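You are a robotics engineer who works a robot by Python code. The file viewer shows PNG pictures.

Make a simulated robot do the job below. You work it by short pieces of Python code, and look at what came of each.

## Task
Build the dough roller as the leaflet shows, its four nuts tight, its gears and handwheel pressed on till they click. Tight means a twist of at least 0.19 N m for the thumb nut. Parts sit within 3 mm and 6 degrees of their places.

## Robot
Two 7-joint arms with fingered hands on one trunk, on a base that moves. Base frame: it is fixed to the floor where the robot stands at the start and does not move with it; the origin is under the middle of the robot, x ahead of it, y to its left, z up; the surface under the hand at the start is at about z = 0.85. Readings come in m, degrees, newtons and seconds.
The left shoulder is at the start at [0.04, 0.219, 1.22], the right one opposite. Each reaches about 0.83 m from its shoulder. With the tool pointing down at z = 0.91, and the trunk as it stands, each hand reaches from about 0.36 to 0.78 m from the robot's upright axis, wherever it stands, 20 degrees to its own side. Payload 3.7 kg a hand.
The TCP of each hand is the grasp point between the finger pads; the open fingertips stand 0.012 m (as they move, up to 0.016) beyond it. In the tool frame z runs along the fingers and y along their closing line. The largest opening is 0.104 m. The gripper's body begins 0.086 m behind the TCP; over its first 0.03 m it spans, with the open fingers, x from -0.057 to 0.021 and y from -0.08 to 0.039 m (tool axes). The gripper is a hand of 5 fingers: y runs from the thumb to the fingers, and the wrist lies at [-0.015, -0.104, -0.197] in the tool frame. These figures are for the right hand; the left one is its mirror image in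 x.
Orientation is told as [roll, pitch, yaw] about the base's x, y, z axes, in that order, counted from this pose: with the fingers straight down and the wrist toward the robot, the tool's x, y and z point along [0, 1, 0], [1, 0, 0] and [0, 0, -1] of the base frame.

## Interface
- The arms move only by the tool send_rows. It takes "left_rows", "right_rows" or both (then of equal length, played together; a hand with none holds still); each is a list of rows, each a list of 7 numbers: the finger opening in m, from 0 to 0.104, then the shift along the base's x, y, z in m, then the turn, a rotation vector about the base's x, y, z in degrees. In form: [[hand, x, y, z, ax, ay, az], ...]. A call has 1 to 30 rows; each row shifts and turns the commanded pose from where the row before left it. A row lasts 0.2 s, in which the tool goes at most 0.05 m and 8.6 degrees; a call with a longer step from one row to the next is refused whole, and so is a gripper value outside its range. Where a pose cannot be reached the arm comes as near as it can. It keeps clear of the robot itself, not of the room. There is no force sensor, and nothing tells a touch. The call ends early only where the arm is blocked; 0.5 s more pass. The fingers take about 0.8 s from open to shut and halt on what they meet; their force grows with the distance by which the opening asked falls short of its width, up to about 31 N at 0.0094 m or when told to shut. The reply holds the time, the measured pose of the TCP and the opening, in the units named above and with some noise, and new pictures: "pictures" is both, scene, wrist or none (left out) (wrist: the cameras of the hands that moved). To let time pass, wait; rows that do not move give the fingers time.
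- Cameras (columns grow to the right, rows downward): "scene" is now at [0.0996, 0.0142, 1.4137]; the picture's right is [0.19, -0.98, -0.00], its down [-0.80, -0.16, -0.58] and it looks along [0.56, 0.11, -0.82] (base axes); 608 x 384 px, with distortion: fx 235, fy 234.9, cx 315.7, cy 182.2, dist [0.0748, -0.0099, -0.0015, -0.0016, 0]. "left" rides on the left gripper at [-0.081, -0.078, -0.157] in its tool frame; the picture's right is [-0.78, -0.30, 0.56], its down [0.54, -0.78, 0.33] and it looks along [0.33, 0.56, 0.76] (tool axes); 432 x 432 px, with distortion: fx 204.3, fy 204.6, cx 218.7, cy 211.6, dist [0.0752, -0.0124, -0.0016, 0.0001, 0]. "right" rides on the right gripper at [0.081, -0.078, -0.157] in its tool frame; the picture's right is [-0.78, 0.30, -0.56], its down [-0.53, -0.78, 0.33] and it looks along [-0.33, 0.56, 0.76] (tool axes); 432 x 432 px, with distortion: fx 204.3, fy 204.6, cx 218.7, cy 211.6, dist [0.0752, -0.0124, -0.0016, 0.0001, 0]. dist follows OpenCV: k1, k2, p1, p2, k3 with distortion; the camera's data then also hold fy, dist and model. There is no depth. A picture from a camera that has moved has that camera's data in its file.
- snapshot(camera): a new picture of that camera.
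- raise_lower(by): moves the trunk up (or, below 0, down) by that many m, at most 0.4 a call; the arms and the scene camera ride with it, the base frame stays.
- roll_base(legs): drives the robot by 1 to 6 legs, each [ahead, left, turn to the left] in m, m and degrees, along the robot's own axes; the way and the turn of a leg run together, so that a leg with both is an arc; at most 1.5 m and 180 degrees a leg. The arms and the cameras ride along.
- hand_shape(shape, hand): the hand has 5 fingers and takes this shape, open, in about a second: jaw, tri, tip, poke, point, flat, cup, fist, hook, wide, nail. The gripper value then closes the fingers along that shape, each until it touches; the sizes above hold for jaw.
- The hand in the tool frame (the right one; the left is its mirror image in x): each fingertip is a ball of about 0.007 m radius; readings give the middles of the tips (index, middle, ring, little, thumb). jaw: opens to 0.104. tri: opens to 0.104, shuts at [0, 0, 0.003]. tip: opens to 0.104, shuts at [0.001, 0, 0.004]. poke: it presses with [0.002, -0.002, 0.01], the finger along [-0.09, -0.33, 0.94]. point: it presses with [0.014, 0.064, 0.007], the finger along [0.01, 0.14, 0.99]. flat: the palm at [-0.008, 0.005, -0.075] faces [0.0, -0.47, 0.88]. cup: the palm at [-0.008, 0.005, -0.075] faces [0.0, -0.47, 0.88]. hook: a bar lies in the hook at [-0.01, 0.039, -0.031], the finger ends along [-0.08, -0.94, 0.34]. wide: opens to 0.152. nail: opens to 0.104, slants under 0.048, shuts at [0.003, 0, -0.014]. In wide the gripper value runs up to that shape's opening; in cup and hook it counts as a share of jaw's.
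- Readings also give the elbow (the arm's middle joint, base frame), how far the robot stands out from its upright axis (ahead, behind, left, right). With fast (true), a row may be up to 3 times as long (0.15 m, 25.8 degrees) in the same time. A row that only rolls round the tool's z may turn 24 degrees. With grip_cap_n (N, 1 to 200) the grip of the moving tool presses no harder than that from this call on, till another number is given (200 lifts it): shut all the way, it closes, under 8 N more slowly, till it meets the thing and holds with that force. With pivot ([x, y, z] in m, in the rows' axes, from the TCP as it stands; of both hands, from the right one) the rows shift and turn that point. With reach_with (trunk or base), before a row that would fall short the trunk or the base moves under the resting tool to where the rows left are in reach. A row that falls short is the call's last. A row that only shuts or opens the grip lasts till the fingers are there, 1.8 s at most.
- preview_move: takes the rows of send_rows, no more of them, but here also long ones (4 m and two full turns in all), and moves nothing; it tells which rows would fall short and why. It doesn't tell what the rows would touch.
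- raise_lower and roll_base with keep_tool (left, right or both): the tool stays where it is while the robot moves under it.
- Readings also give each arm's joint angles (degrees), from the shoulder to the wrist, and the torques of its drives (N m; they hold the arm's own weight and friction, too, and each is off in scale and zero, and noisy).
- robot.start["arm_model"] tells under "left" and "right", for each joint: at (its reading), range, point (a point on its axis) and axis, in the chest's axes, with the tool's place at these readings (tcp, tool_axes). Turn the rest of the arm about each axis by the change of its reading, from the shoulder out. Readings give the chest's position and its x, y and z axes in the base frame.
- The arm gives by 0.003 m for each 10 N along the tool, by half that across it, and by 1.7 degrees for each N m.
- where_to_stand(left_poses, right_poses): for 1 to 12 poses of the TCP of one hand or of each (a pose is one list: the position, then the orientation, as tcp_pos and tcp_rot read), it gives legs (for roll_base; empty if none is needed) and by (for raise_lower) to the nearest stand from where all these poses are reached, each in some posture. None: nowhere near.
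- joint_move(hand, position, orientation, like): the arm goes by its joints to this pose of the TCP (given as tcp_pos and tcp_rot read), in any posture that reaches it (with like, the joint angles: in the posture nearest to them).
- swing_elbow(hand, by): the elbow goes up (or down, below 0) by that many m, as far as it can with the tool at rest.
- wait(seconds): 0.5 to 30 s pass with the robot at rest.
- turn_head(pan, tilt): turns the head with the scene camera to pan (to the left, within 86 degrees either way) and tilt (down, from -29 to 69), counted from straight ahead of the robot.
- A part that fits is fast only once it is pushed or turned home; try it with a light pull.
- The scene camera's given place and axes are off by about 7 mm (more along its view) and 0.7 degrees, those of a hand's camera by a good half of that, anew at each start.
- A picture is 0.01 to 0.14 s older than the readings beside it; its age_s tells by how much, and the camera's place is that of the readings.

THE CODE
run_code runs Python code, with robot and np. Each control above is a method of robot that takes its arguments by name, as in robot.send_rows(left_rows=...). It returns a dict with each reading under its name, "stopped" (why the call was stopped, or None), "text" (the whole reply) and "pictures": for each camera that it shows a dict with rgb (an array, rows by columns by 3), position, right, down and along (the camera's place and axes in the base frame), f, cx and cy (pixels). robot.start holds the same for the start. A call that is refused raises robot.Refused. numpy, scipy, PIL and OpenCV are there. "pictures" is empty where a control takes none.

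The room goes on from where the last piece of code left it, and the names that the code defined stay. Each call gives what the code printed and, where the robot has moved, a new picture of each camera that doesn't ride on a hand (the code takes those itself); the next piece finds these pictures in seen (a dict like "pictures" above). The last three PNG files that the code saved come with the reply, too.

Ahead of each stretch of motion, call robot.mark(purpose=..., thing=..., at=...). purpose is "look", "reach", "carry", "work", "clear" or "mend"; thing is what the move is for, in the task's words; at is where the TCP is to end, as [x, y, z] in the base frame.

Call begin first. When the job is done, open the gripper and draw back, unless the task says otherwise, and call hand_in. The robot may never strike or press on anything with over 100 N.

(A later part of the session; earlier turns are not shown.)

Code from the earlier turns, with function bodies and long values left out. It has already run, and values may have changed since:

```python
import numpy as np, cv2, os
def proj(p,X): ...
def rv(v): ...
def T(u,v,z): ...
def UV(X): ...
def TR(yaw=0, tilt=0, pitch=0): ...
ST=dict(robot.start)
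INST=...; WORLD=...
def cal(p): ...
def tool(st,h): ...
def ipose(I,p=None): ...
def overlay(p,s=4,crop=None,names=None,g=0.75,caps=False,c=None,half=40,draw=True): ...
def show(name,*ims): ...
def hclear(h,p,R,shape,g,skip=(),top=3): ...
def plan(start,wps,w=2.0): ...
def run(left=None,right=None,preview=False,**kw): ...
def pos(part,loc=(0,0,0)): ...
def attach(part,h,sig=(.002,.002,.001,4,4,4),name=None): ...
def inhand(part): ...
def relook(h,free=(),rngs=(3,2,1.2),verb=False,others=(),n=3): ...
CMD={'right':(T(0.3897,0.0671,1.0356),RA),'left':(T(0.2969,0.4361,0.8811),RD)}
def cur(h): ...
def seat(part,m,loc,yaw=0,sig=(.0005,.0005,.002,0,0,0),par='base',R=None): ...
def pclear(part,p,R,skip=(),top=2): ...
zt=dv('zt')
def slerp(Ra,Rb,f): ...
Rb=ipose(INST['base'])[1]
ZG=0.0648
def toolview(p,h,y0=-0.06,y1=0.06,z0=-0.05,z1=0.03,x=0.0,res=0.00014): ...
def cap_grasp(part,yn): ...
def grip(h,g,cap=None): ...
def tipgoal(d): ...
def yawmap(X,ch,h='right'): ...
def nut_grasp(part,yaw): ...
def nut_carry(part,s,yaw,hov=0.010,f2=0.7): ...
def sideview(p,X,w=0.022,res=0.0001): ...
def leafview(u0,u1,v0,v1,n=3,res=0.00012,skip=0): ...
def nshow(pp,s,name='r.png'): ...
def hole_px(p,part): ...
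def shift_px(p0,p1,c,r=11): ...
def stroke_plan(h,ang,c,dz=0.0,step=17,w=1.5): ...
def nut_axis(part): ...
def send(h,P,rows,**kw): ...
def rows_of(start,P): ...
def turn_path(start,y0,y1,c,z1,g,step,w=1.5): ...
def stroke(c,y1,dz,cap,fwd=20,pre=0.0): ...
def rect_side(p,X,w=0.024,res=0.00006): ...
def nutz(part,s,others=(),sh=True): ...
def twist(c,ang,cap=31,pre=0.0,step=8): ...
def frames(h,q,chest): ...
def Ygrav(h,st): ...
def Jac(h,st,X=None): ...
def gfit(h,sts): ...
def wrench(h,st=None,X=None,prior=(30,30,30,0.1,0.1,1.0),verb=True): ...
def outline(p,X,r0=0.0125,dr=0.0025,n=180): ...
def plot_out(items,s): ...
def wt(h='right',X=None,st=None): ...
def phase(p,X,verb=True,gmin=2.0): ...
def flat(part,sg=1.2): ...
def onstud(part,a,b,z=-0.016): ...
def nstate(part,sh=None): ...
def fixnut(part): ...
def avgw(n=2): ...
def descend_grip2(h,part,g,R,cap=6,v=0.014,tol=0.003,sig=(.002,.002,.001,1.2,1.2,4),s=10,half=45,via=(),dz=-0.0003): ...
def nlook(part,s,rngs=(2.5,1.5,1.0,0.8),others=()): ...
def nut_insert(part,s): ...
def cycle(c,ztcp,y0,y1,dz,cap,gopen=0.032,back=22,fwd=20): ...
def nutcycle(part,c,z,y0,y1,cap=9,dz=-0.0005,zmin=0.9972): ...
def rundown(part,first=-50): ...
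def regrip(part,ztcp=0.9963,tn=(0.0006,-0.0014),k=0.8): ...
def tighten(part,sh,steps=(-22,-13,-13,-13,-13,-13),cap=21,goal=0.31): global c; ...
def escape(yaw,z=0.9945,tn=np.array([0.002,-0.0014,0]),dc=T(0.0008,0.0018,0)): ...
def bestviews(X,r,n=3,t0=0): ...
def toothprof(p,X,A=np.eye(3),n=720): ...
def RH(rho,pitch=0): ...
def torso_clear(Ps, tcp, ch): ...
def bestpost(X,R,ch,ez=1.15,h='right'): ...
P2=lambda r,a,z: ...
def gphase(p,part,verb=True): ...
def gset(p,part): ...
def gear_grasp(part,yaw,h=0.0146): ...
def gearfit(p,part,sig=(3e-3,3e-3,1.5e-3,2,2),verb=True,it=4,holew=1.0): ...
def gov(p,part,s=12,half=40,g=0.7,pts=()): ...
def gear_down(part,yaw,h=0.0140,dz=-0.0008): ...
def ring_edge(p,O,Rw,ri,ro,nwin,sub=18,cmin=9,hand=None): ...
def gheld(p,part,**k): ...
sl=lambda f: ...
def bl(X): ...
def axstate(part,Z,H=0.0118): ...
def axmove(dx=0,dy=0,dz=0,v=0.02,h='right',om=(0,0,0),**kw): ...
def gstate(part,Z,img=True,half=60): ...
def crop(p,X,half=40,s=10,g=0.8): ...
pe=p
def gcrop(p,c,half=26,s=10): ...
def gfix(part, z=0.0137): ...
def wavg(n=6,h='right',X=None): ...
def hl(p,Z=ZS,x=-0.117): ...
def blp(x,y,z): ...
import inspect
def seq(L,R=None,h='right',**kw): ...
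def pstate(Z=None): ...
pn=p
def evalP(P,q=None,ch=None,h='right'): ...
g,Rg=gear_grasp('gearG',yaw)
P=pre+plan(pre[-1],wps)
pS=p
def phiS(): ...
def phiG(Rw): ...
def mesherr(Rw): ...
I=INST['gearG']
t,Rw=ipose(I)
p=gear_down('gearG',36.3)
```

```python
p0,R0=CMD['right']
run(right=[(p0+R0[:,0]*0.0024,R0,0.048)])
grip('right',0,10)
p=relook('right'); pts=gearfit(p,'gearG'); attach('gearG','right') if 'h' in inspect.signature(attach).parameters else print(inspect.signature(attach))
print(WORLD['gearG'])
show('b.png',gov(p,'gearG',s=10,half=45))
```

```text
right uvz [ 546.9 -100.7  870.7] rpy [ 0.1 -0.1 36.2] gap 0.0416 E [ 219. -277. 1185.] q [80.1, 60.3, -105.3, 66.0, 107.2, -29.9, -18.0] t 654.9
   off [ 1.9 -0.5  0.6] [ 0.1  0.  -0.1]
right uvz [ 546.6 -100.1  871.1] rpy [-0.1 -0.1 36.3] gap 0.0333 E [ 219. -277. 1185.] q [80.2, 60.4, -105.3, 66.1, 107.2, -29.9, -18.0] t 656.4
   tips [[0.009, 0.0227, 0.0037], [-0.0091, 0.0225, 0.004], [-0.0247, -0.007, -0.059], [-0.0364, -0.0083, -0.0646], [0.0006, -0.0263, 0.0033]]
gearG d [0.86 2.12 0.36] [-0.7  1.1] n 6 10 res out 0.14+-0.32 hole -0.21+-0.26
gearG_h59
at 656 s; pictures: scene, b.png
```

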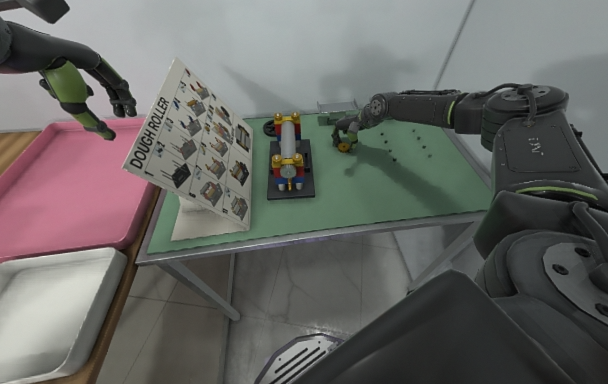

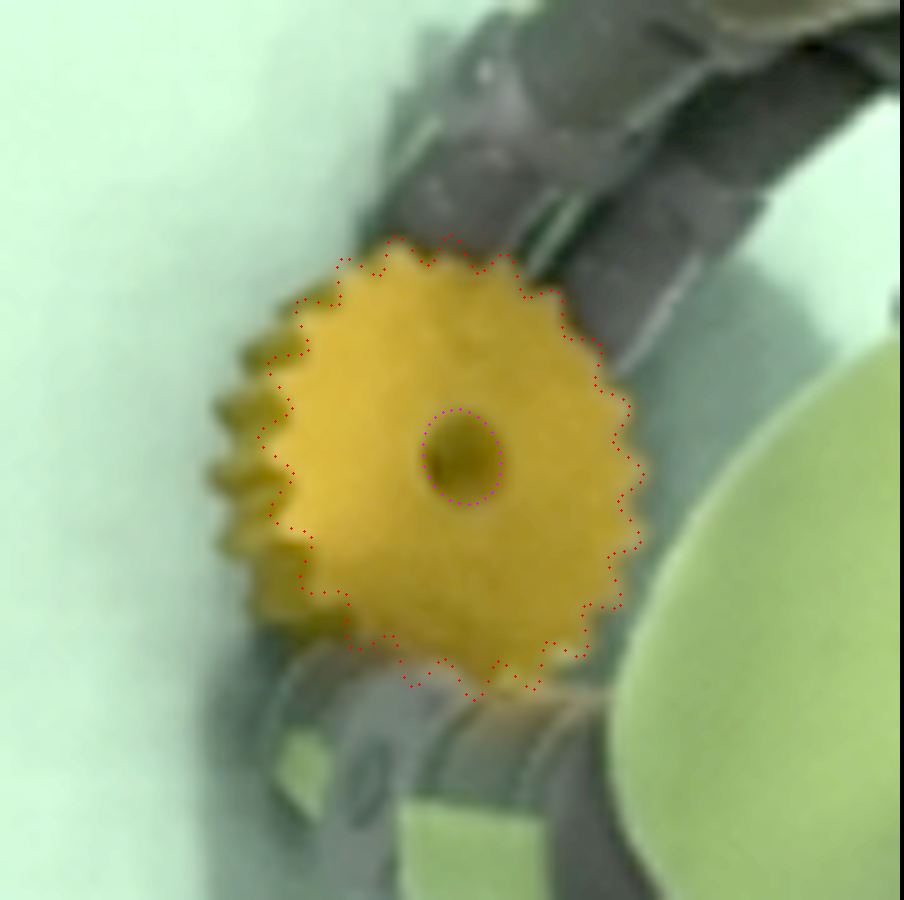

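```python
I=INST[WORLD['gearG']]; inhand('gearG'); print(I['t'])
q0=np.array(ST['right_joint angles']); CH=(np.array(ST['chest position']),np.array(ST['chest axes']).T)
p0,Rg=CMD['right']
RG=RH(-57); Xe=blp(-153,0,65.2)-RG@I['t']+Rb@np.array([0,0.002,0.001]); print((bl(Xe)*1e3).round(1))
wps=[dict(p=p0+[0,0,0.03],R=Rg,v=0.05),dict(p=T(0.47,-0.10,0.945),R=slerp(Rg,RG,0.35),v=0.12),dict(p=T(0.385,-0.06,0.945),R=slerp(Rg,RG,0.7)),dict(p=blp(-166,-60,76),R=slerp(Rg,RG,0.93),v=0.1),dict(p=Xe+Rb@np.array([-0.002,-0.012,0.002]),R=RG,v=0.08),dict(p=Xe,R=RG,v=0.04)]
P=plan(cur('right'),wps); Q,mar,c,e,an=evalP(P); print(len(P),mar.round(0),(c*1e3).round(0),e,an,Q[-1].round(0))
for x in P: print((bl(x[0])*1e3).round(1),hclear('right',x[0],x[1],'tri',0.033,skip=('gearG',),top=2),pclear('gearG',x[0],x[1],(),1))
```

```text
gearG in tool [ 0.75 -0.11 13.96] z axis [-0.002  0.014 -1.   ] x axis [-0.503  0.864  0.013]
[ 0.0007 -0.0001  0.014 ]
[-167.     2.5   66.8]
19 [ 75.  64.  21.   7.  58.  28. 155.] [237.  99. 274. 129. 181.] 1.2690677880360028e-08 4.226192708488668e-06 [  70.   41. -125.  129.  -26.  -87.   -4.]
[  74.1 -185.6   23.8] [(12.9, 'table', 'mid2'), (77.8, 'tray1', 'mid1')] [(9.6, 'table')]
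[  68.3 -186.    42. ] [(31.2, 'table', 'ix2'), (84.6, 'tray1', 'mid1')] [(27.0, 'table')]
[  56.2 -186.7   54.4] [(43.0, 'table', 'ix2'), (93.9, 'base', 'ix2')] [(37.6, 'table')]
[  42.7 -187.6   62.5] [(50.3, 'table', 'ix2'), (92.6, 'base', 'ix1')] [(43.7, 'table')]
[  29.2 -188.4   70.6] [(57.5, 'table', 'ix2'), (92.1, 'base', 'ix1')] [(50.1, 'table')]
[  15.7 -189.3   78.7] [(64.6, 'table', 'ix2'), (94.3, 'base', 'ix1')] [(56.8, 'table')]
[   1.8 -188.9   85.4] [(70.2, 'table', 'ix2'), (95.0, 'base', 'ix1')] [(62.2, 'table')]
[ -13.2 -185.1   88.2] [(71.8, 'table', 'ix2'), (90.8, 'base', 'ix1')] [(64.0, 'table')]
[ -29.  -179.    88.2] [(70.6, 'table', 'ix2'), (82.4, 'cap2', 'ix1')] [(63.4, 'table')]
[ -44.7 -172.7   88.2] [(69.4, 'table', 'ix2'), (74.2, 'red1', 'ix1')] [(63.0, 'table')]
[ -60.5 -166.5   88.2] [(67.2, 'red1', 'ix1'), (68.0, 'cap2', 'mid1')] [(62.9, 'table')]
[ -76.4 -159.9   88.2] [(59.8, 'red1', 'mid1'), (61.3, 'cap2', 'mid1')] [(62.9, 'table')]
[ -94.5 -145.7   86.8] [(46.8, 'red1', 'mid1'), (50.5, 'cap2', 'mid1')] [(61.9, 'table')]
[-115.2 -122.1   83.9] [(37.3, 'red1', 'mid1'), (39.9, 'blue1', 'mid1')] [(59.6, 'table')]
[-136.8  -95.7   80.6] [(35.0, 'red1', 'mid2'), (35.9, 'blue1', 'mid2')] [(42.2, 'red1')]
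[-156.3  -67.3   76.9] [(32.2, 'gold', 'mid2'), (41.6, 'red1', 'mid2')] [(39.3, 'red1')]
[-166.6  -31.7   71.9] [(16.5, 'gold', 'mid2'), (33.7, 'table', 'ix1')] [(16.0, 'gold')]
[-167.5   -4.5   67.9] [(22.1, 'gold', 'mid2'), (27.5, 'table', 'ix1')] [(15.0, 'gold')]
[-167.     2.5   66.8] [(25.1, 'gold', 'thb2'), (26.1, 'table', 'ix1')] [(14.4, 'gold')]
at 656 s; pictures: none, as the robot has not moved
```

```python
run(right=P,preview=True)
robot.mark(purpose='carry',thing='gold gear',at=[float(x) for x in Xe])
run(right=P)
p=relook('right'); pts=gheld(p,'gearG'); gset(p,'gearG'); axstate('gearG',ZG); wt(); print('mesh',mesherr(ipose(INST[WORLD['gearG']])[1]),(bl(tool(ST,'right')[0])*1e3).round(1))
show('a.png',overlay(p,3)); show('b.png',gov(p,'gearG',s=8,half=70))
```

```text
19 rows: every row is in reach
right uvz [314.3  99.9 921.3] rpy [-89.7  32.9  86.5] gap 0.0324 E [ 241. -202. 1111.] q [66.4, 42.8, -121.5, 129.2, -27.4, -86.3, -5.9] t 661.3
   off [-1.7 -3.3 -2.2] [0.1 0.3 0. ]
gearG d [-2.19  0.01  2.44] [-0.2  2.2] n 2 10 res out 0.79+-0.23 hole -0.11+-0.19
gearG in tool [ 2.05 -2.37 11.48] z axis [-0.018  0.05  -0.999] x axis [-0.503  0.863  0.052]
tooth phase -1.4 amp 1.2 vis 0.50
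   inner face x -157.60  off y -3.02 z -1.71  tilt yaw -2.9 pitch 0.2
   F tool [-1.   2.2  3.4] Mz -0.087
mesh -1.4258349834026554 [-168.5   -0.9   64.5]
at 661 s; pictures: scene, a.png, b.png
```

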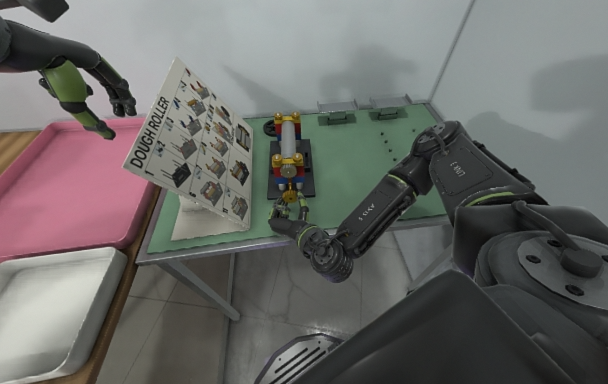

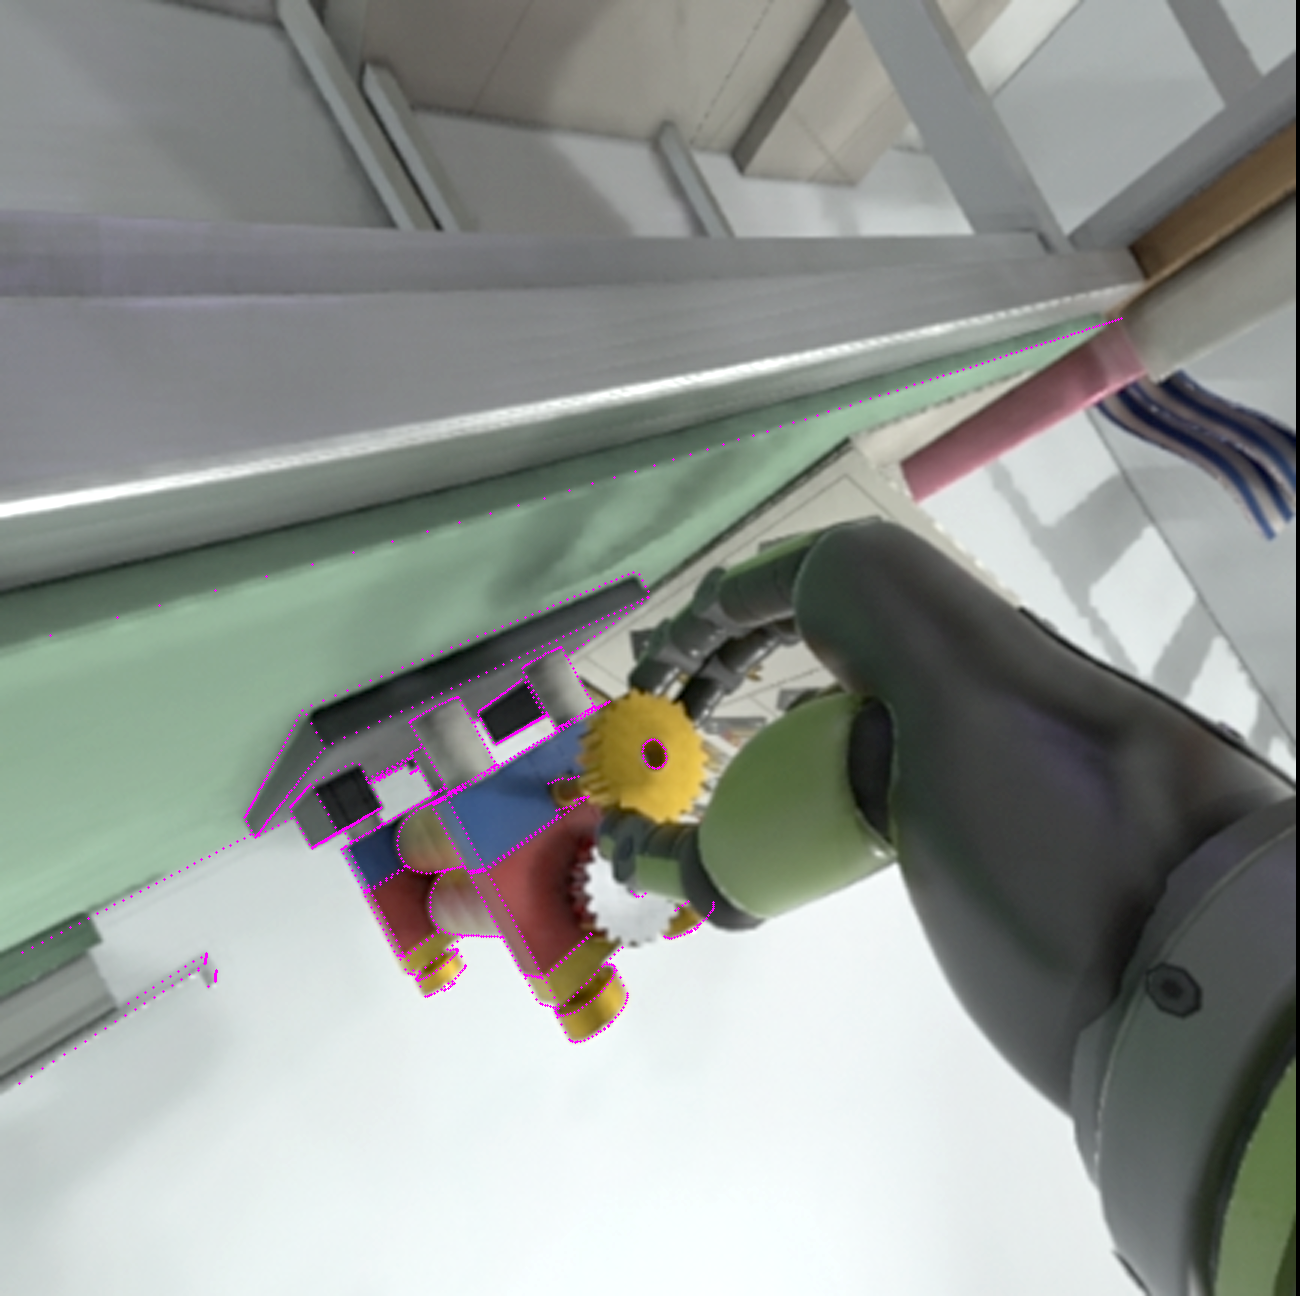

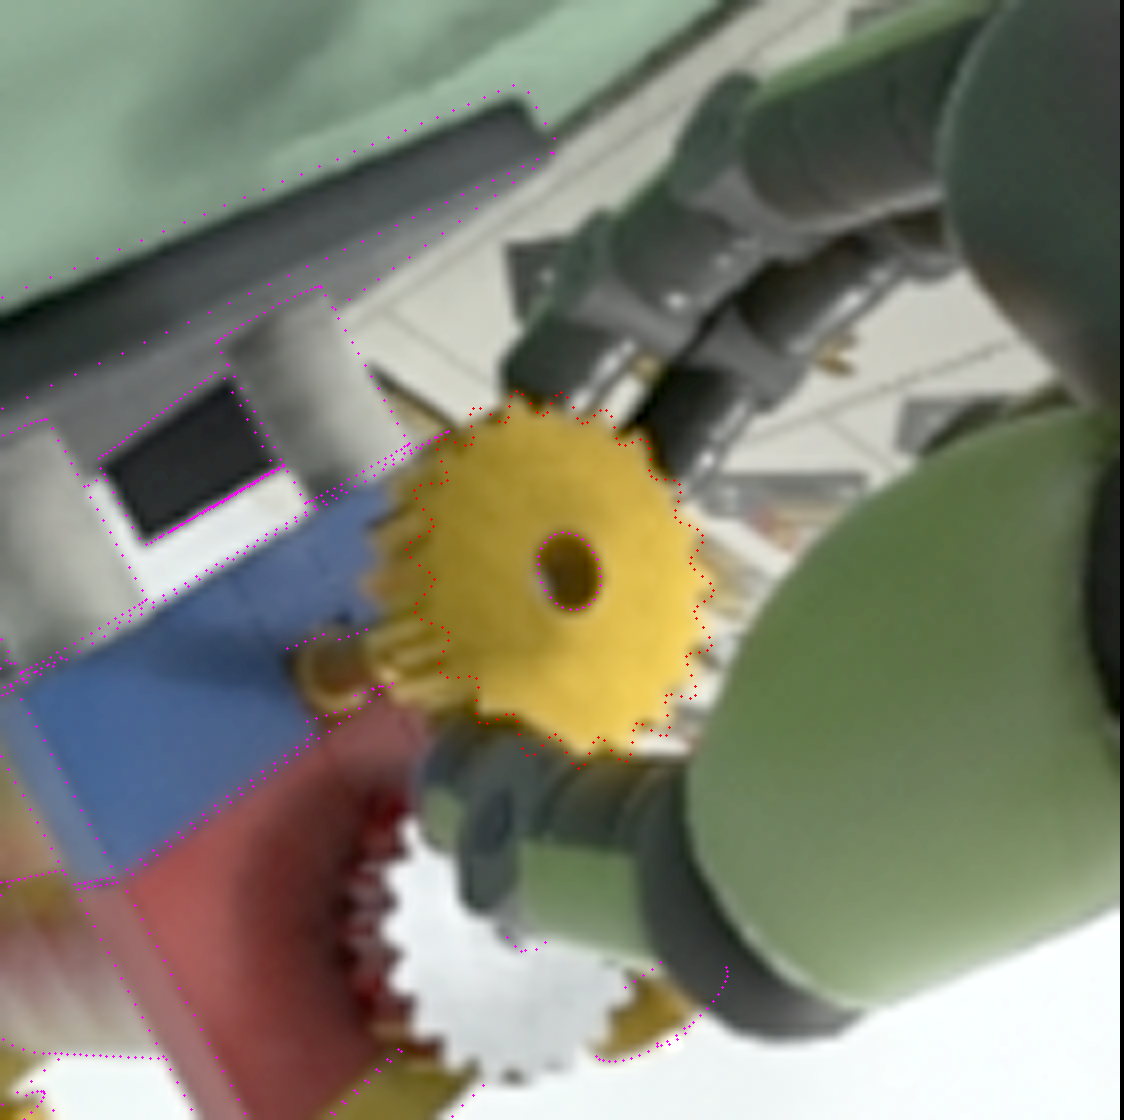

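```python
def greset(part,t,xax):
    I=INST[WORLD[part]]; x=np.array([xax[0],xax[1],0.]); x/=np.linalg.norm(x); z=np.array([0,0,-1.]); I['t']=np.array(t)*1e-3; I['t0']=I['t'].copy(); I['R']=np.c_[x,np.cross(z,x),z]; I['R0']=I['R'].copy()
greset('gearG',(0.4,-0.8,14.0),(-0.503,0.864))
pts=gheld(p,'gearG',sig=(0.003,0.003,0.00005,0.05,0.05)); gphase(p,'gearG'); axstate('gearG',ZG)
ims=[gov(p,'gearG',s=12,half=35)]
# shaft outline in an earlier picture
def shaftov(p,Z=ZG,s=14,half=30):
    q=cal(p); c=proj(q,blp(-122,0,Z*1e3)[None])[0]; x0,y0=int(c[0]-half),int(c[1]-half); im=overlay(p,s,crop=(x0,y0,x0+2*half,y0+2*half),draw=False).copy(); th=np.linspace(0,2*np.pi,40)
    for x,r in ((-102.7,5.6),(-119,4),(-141,3)):
        X=np.array([blp(x,r*np.cos(a),Z*1e3+r*np.sin(a)) for a in th])
        for uv in proj(q,X): cv2.circle(im,(int((uv[0]-x0+.5)*s),int((uv[1]-y0+.5)*s)),1,(0,255,255),-1)
    return im
ims.append(shaftov(pn))
show('b.png',*ims); show('c.png',shaftov(pS),shaftov(pe))
```

```text
gearG d [0.14 0.22 0.  ] [-0.  0.] n 2 10 res out 1.06+-0.20 hole -0.12+-0.21
gearG in tool [ 0.52 -0.57 14.  ] z axis [-0.  0. -1.] x axis [-0.503  0.864  0.   ]
tooth phase 7.9 amp 3.0 vis 0.44
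   inner face x -155.08  off y -0.68 z -1.43  tilt yaw 0.0 pitch -0.4
at 661 s; pictures: b.png, c.png
```

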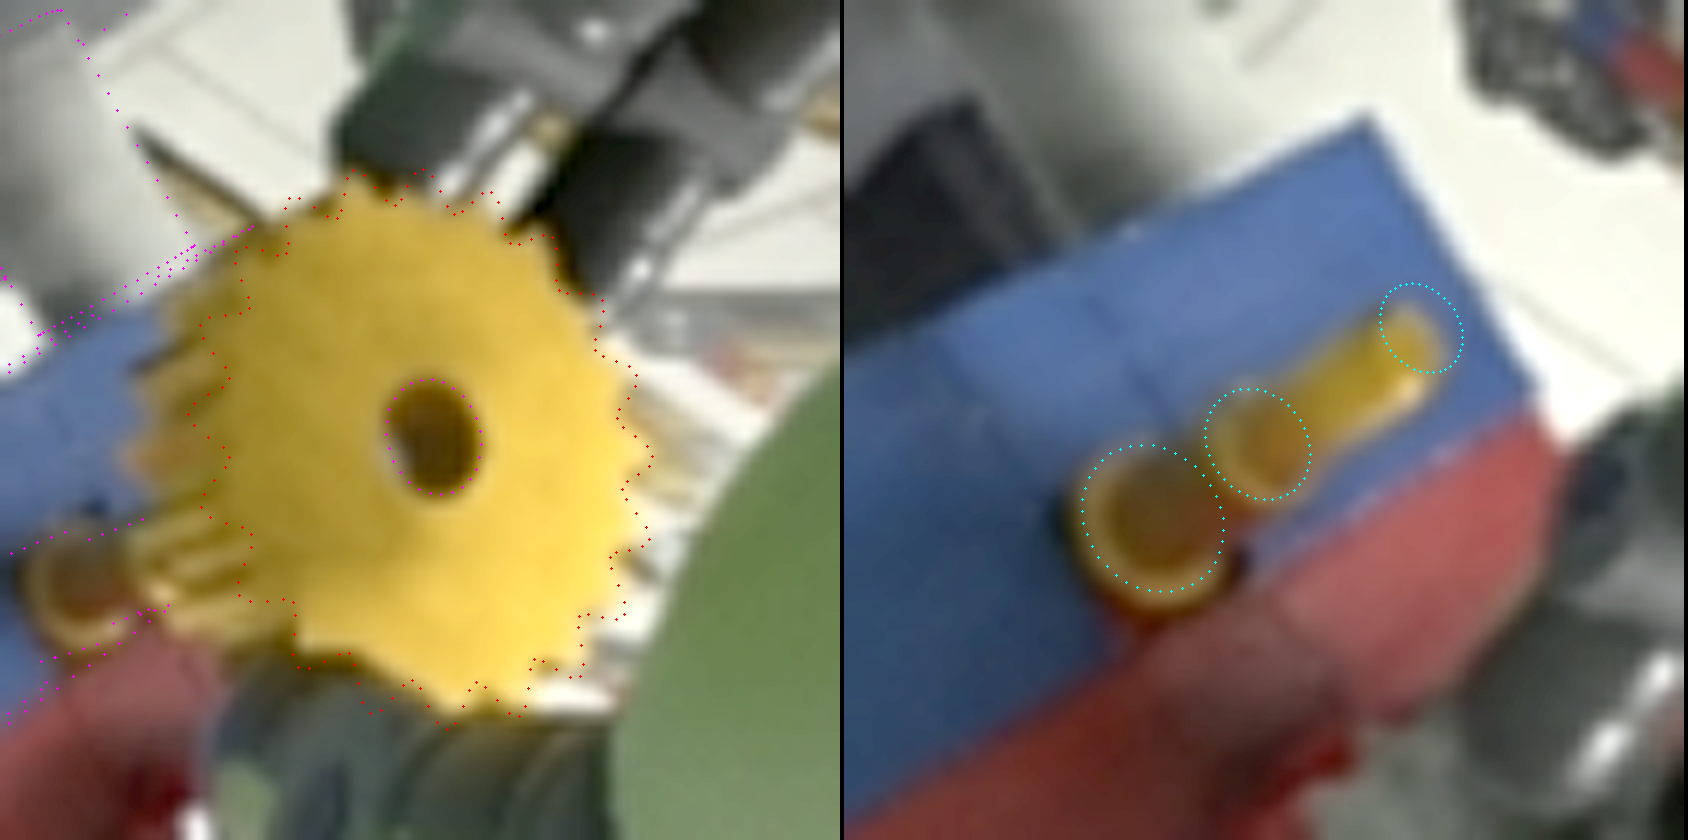

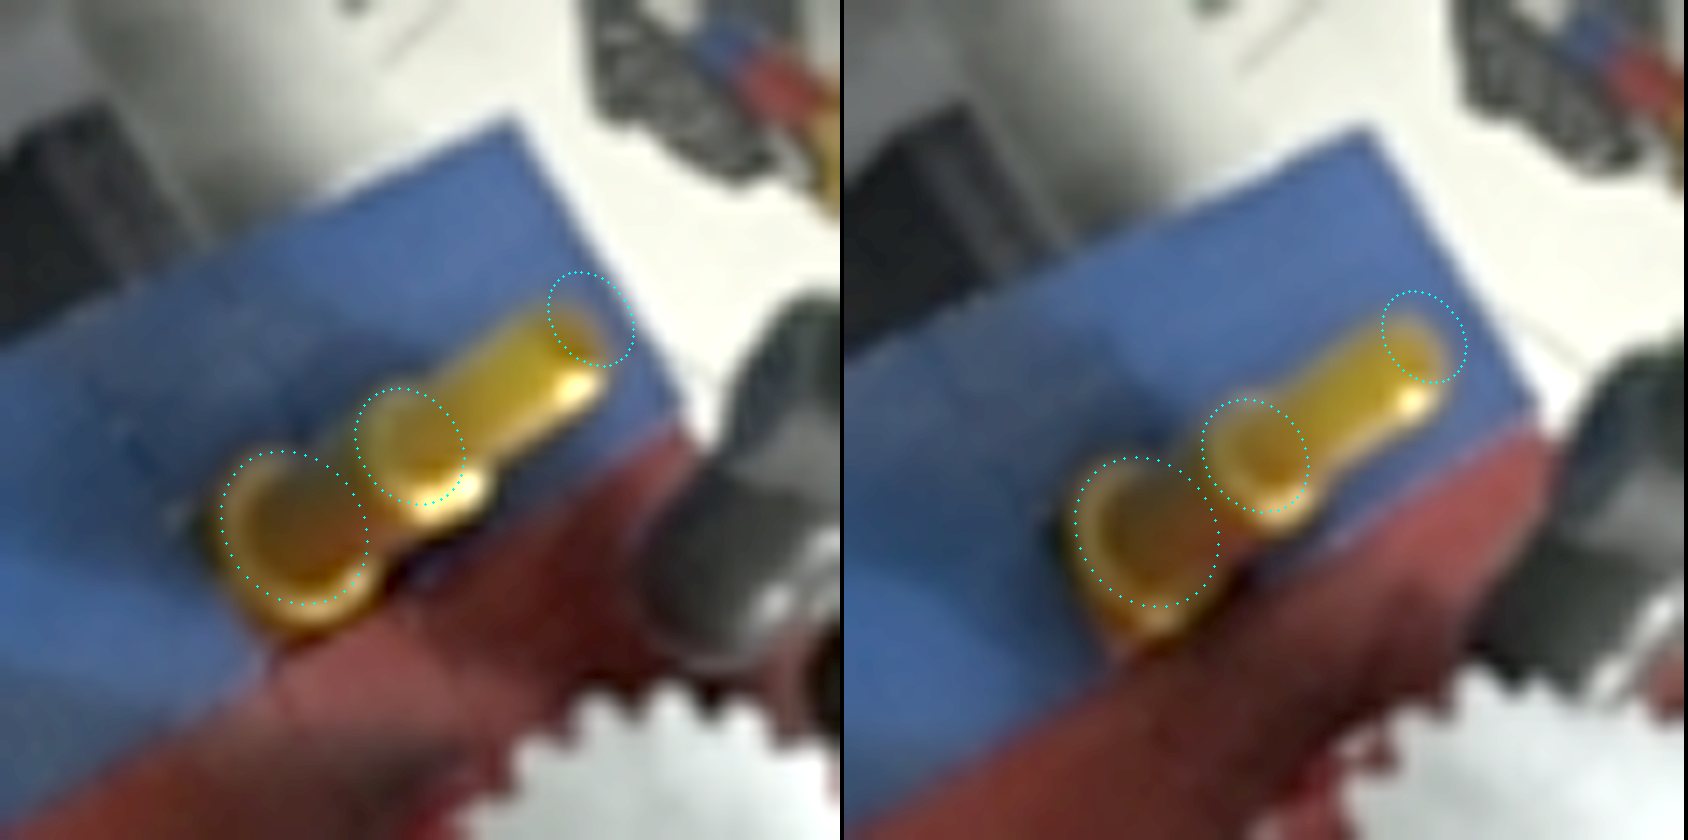

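```python
ZG=0.0655
def gstate2(part,Z,img=True,half=55):
    p=relook('right'); pts=gheld(p,part,sig=(0.002,0.002,0.00005,0.05,0.05)); a,d=axstate(part,Z); w=wt(); print('   TCP bl',(bl(tool(ST,'right')[0])*1e3).round(1),'cmd',(bl(CMD['right'][0])*1e3).round(1))
    if img: show('b.png',gov(p,part,s=9,half=half))
    return p
axmove(10,0.4,1.0,v=0.02)
p=gstate2('gearG',ZG)
```

```text
right uvz [327.4 101.3 922.8] rpy [-89.8  33.   86.4] gap 0.0324 E [ 244. -202. 1122.] q [67.6, 43.7, -120.7, 128.1, -26.2, -83.8, -5.8] t 662.4
   off [ 1.4 -1.6 -1.7] [-0.   0.2 -0. ]
gearG d [-0.05  0.03  0.  ] [-0.  0.] n 2 10 res out 1.44+-0.22 hole -0.06+-0.12
gearG in tool [ 0.57 -0.6  14.  ] z axis [-0.  0. -1.] x axis [-0.503  0.864  0.   ]
   inner face x -142.34  off y 0.54 z -0.79  tilt yaw -0.0 pitch -0.4
   F tool [-1.3  2.9  3. ] Mz -0.293
   TCP bl [-155.5    1.4   66. ] cmd [-157.     2.9   67.8]
at 662 s; pictures: scene, b.png
```

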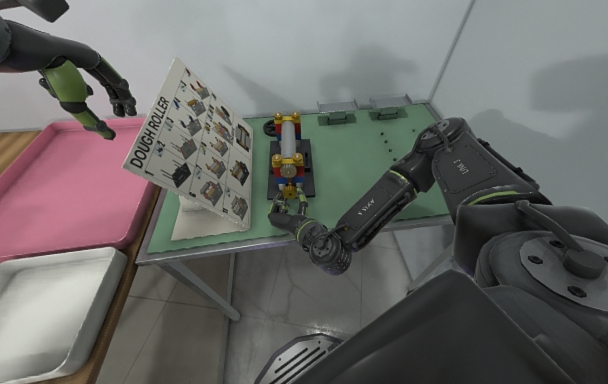

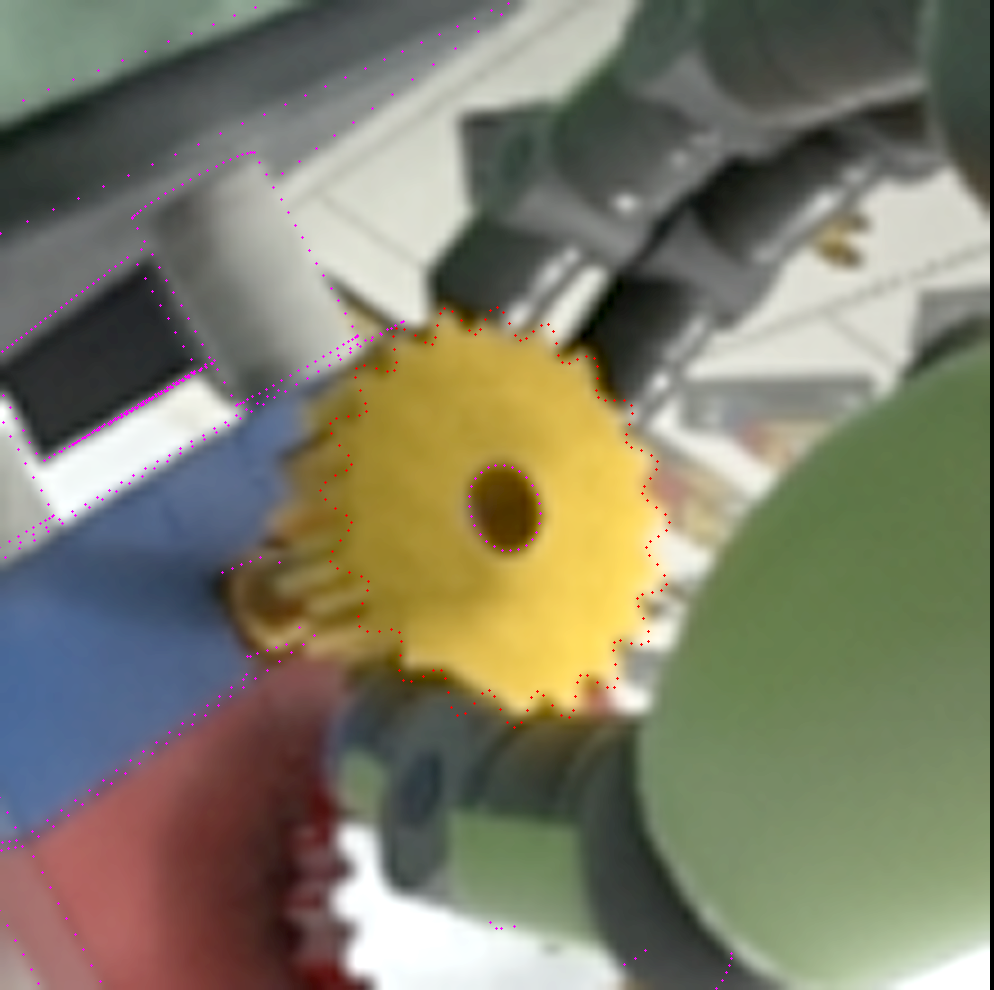

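```python
robot.mark(purpose='work',thing='gold gear',at=[float(x) for x in blp(-116,0,65.5)])
c=bl(CMD['right'][0])*1e3
seq([(0,c[0]+2.5,c[1]-0.2,c[2]+0.5),(0,c[0]+5.5,c[1]-0.2,c[2]+0.5),(0,c[0]+8.5,c[1]-0.2,c[2]+0.5),(0,c[0]+12,c[1]-0.2,c[2]+0.5),(0,c[0]+16,c[1]-0.2,c[2]+0.5),(0,c[0]+19,c[1]-0.2,c[2]+0.5)])
p=gstate2('gearG',ZG)
```

```text
right uvz [347.5  98.3 925. ] rpy [-89.7  32.9  86.5] gap 0.0328 E [ 242. -213. 1127.] q [69.2, 45.3, -119.9, 126.1, -25.1, -79.6, -5.3] t 663.9
   off [ 2.5 -3.1 -0. ] [0.1 0.3 0. ]
gearG d [-0.31  1.    0.  ] [-0. -0.] n 3 10 res out 0.42+-0.34 hole 0.45+-0.54
gearG in tool [ 1.59 -0.36 13.99] z axis [ 0.  0. -1.] x axis [-0.503  0.864 -0.   ]
   inner face x -122.20  off y -0.67 z -0.12  tilt yaw -0.0 pitch -0.4
   F tool [-1.4  1.4  2.1] Mz -0.217
   TCP bl [-135.2   -0.3   68.2] cmd [-138.     2.7   68.3]
at 664 s; pictures: scene, b.png
```

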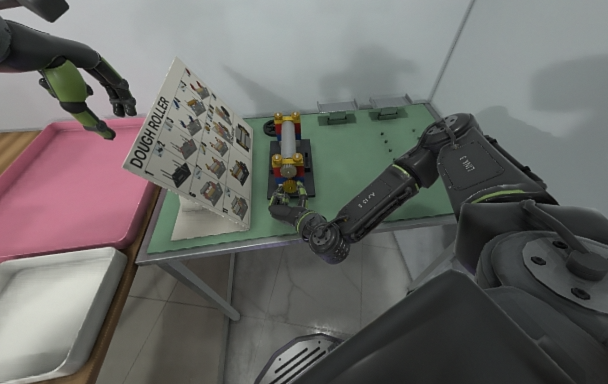

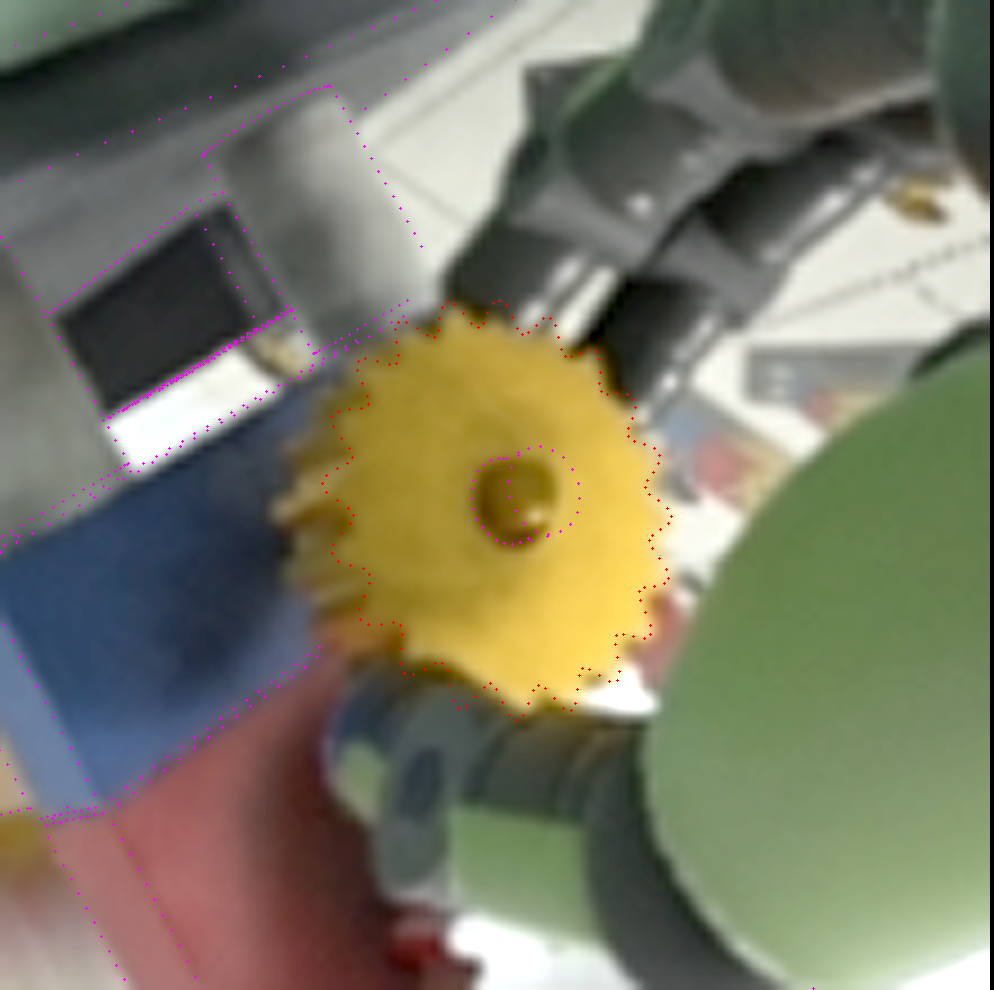

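```python
greset('gearG',(0.57,-0.6,14.0),(-0.503,0.864))
c=bl(CMD['right'][0])*1e3
seq([(0,c[0]+1.5,c[1]+0.2,c[2]-0.7),(0,c[0]+4,c[1]+0.2,c[2]-0.7),(0,c[0]+6.5,c[1]+0.2,c[2]-0.7),(0,c[0]+8,c[1]+0.2,c[2]-0.7)])
p=pstate(); axstate('gearG',ZG); show('b.png',gov(p,'gearG',s=9,half=55))
```

```text
right uvz [356.   98.8 922.6] rpy [-89.7  32.9  86.5] gap 0.0328 E [ 245. -209. 1131.] q [70.7, 45.4, -120.9, 125.1, -24.5, -78.3, -4.3] t 665.0
   off [ 3.1 -2.3 -1.7] [0.1 0.3 0. ]
   F tool [-1.2  3.4  3.7] Mz -0.331
   TCP bl [-126.8    0.8   65.8] cmd [-130.     2.9   67.6] tips [[9.0, 22.7, 3.7], [-9.6, 21.9, 4.5], [-0.1, -25.9, 3.2]]
   inner face x -114.35  off y -0.18 z -0.56  tilt yaw 0.0 pitch -0.3
at 665 s; pictures: scene, b.png
```

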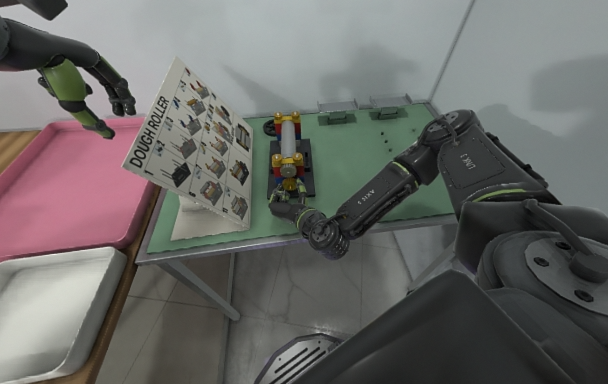

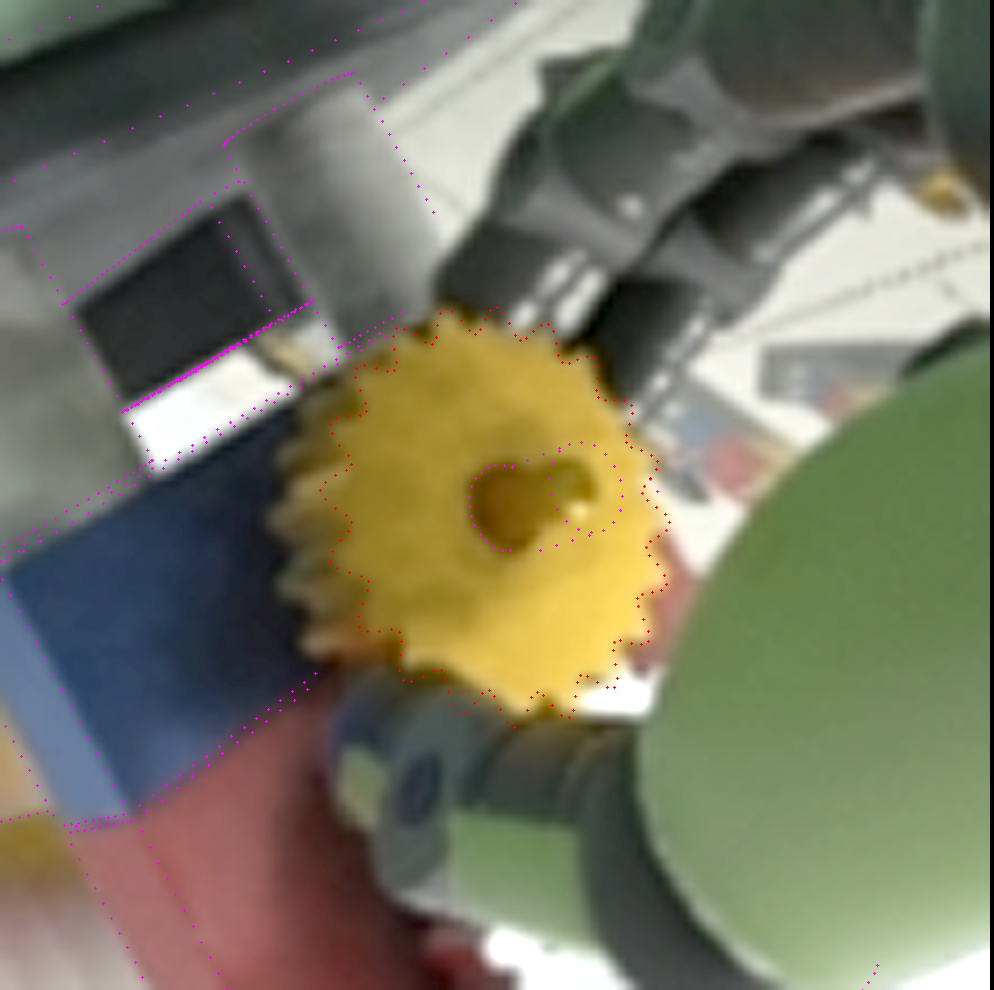

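```python
c=bl(CMD['right'][0])*1e3
seq([(0,x,c[1],c[2]+0.3) for x in (-127.5,-124.5,-121.5,-118.5,-116,-114)],grip_cap_n=14)
p=pstate(); axstate('gearG',ZG); show('b.png',gov(p,'gearG',s=9,half=55)); pG1=p
```

```text
right uvz [367.6  98.2 924. ] rpy [-89.7  33.   86.5] gap 0.0318 E [ 245. -213. 1137.] q [71.6, 46.2, -120.3, 123.4, -23.8, -75.2, -4.0] t 666.6
   off [-1.3 -2.  -0.6] [-0.   0.3  0. ]
   F tool [-1.9  1.8  5.4] Mz -0.555
   TCP bl [-115.2    0.9   67.2] cmd [-114.     2.9   67.9] tips [[9.0, 22.7, 3.7], [-9.6, 21.9, 4.5], [-0.2, -24.9, 3.1]]
   inner face x -101.53  off y 0.70 z -0.13  tilt yaw 0.1 pitch -0.5
at 667 s; pictures: scene, b.png
```

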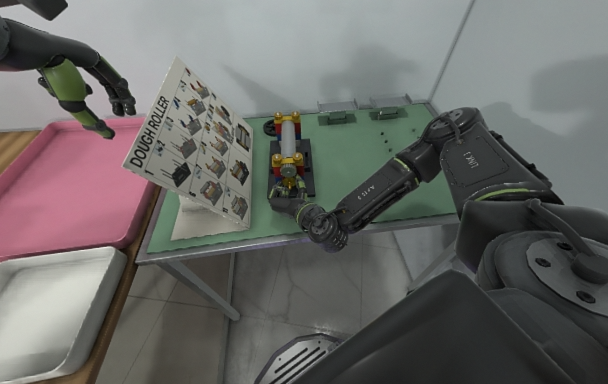

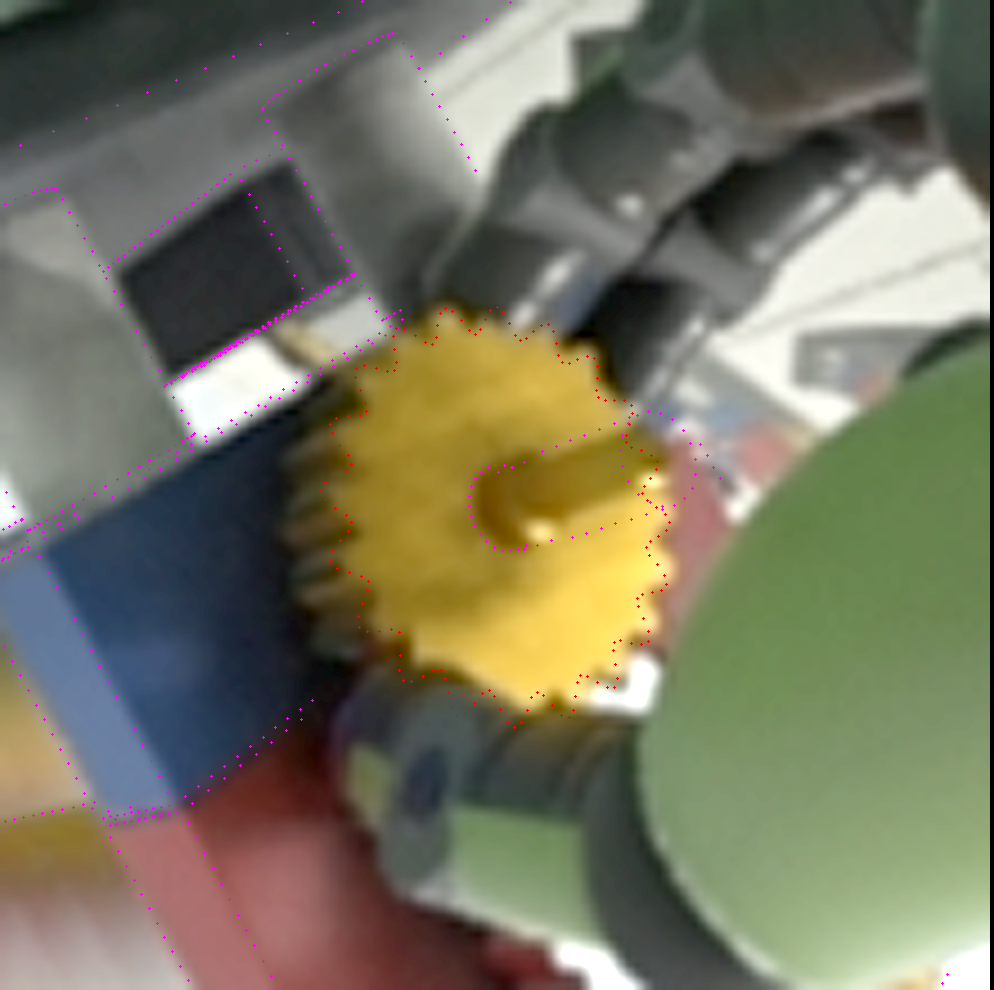

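```python
tG,RGw=ipose(INST[WORLD['gearG']]); seat('gearG','gear',(-0.1027,0,ZG),R=Rb.T@RGw,sig=(0.002,0.0005,0.0005,0,0,0))
y,z=2.9,67.9
seq([(0.048,-116,y,z),(0.048,-120,y,z),(0.048,-128,y,z),(0.048,-134,y,z),(0.031,-135.5,y,z),(0.014,-135.5,y,z),(0.014,-133,y,z),(0.014,-128,y,z),(0.014,-123,y,z),(0.014,-119,y,z)],grip_cap_n=200)
p=pstate(); pG2=p; XG=blp(-116,0,65.5)
show('b.png',crop(pG1,XG),crop(p,XG))
```

```text
right uvz [357.6  99.1 923.3] rpy [-89.6  33.   86.5] gap 0.015 E [ 243. -214. 1134.] q [70.1, 45.2, -120.4, 123.7, -24.5, -77.1, -4.0] t 670.3
   off [-6.3 -1.4 -1.4] [-0.   0.3 -0. ]
   F tool [-1.3  7.1 20. ] Mz -0.174
   TCP bl [-125.2    1.1   66.5] cmd [-119.     2.9   67.9] tips [[8.7, 13.5, 3.9], [-8.6, 12.5, 3.2], [-1.0, -17.4, 3.2]]
at 670 s; pictures: scene, b.png
```

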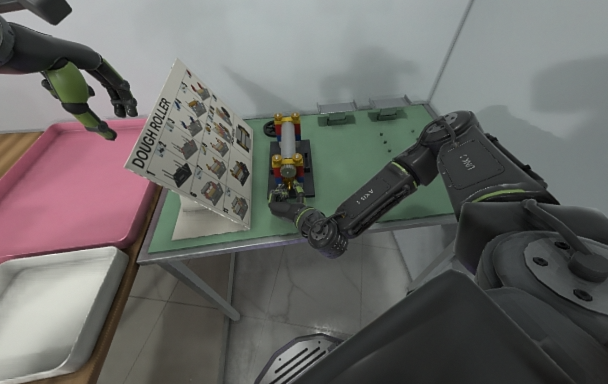

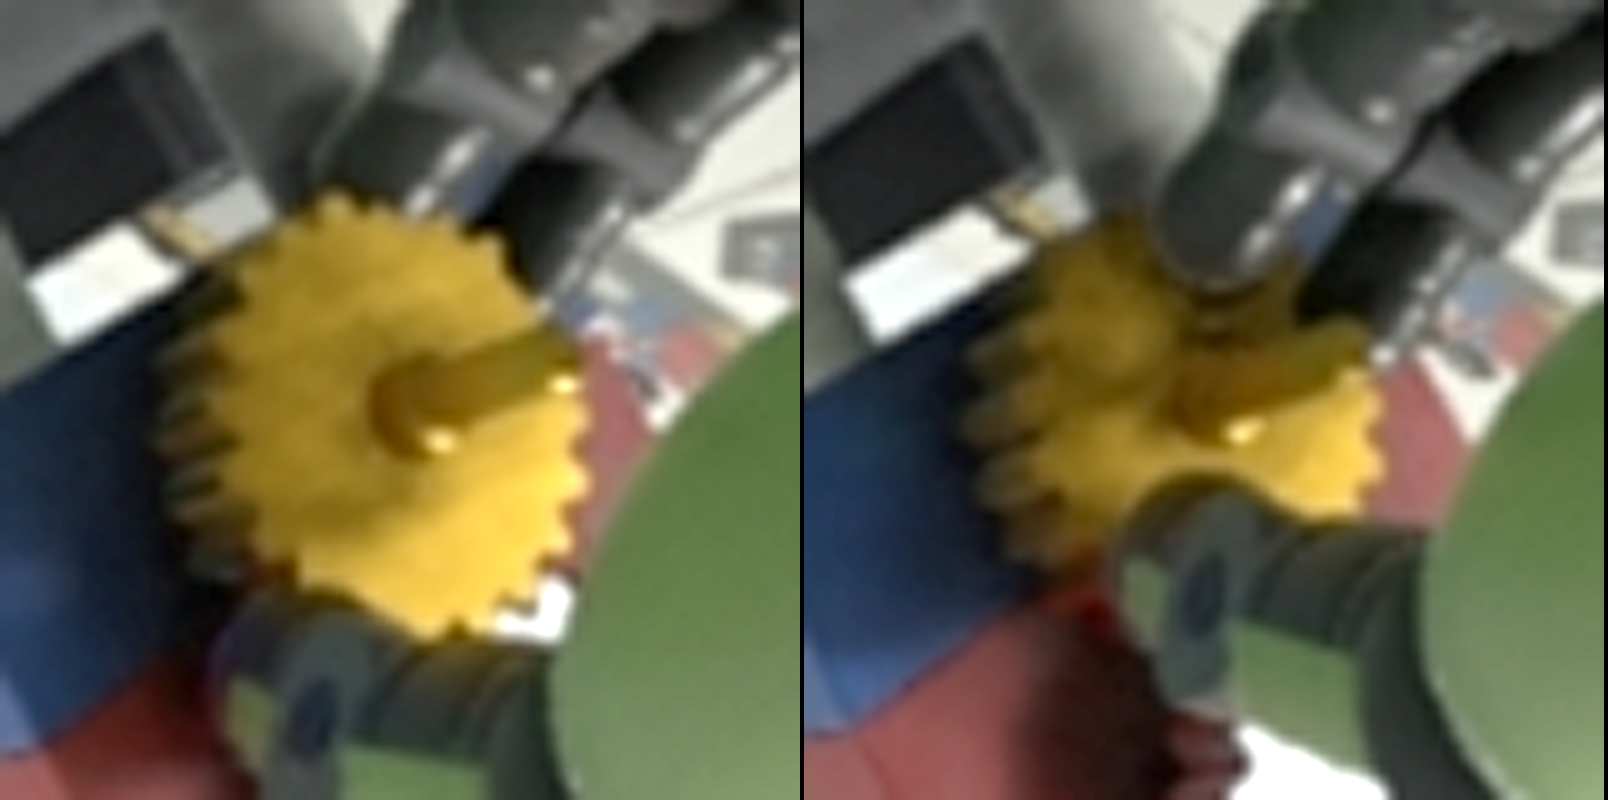

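```python
seq([(0.010,-117,y,z),(0.010,-114.5,y,z),(0.010,-112.5,y,z)])
p=pstate(); pG3=p
show('b.png',crop(pG2,XG),crop(p,XG))
```

```text
right uvz [356.2  98.1 924.7] rpy [-90.1  32.8  86.4] gap 0.0094 E [ 241. -213. 1135.] q [70.0, 45.5, -120.4, 123.3, -25.0, -76.4, -3.8] t 671.4
   off [-14.2  -2.    0. ] [ 0.2 -0.1  0.2]
   F tool [-1.1 11.1 30.6] Mz -0.230
   TCP bl [-126.5    0.    67.9] cmd [-112.5    2.9   67.9] tips [[8.5, 9.7, 3.8], [-9.2, 12.0, 4.7], [-0.4, -15.3, 2.8]]
at 671 s; pictures: scene, b.png
```

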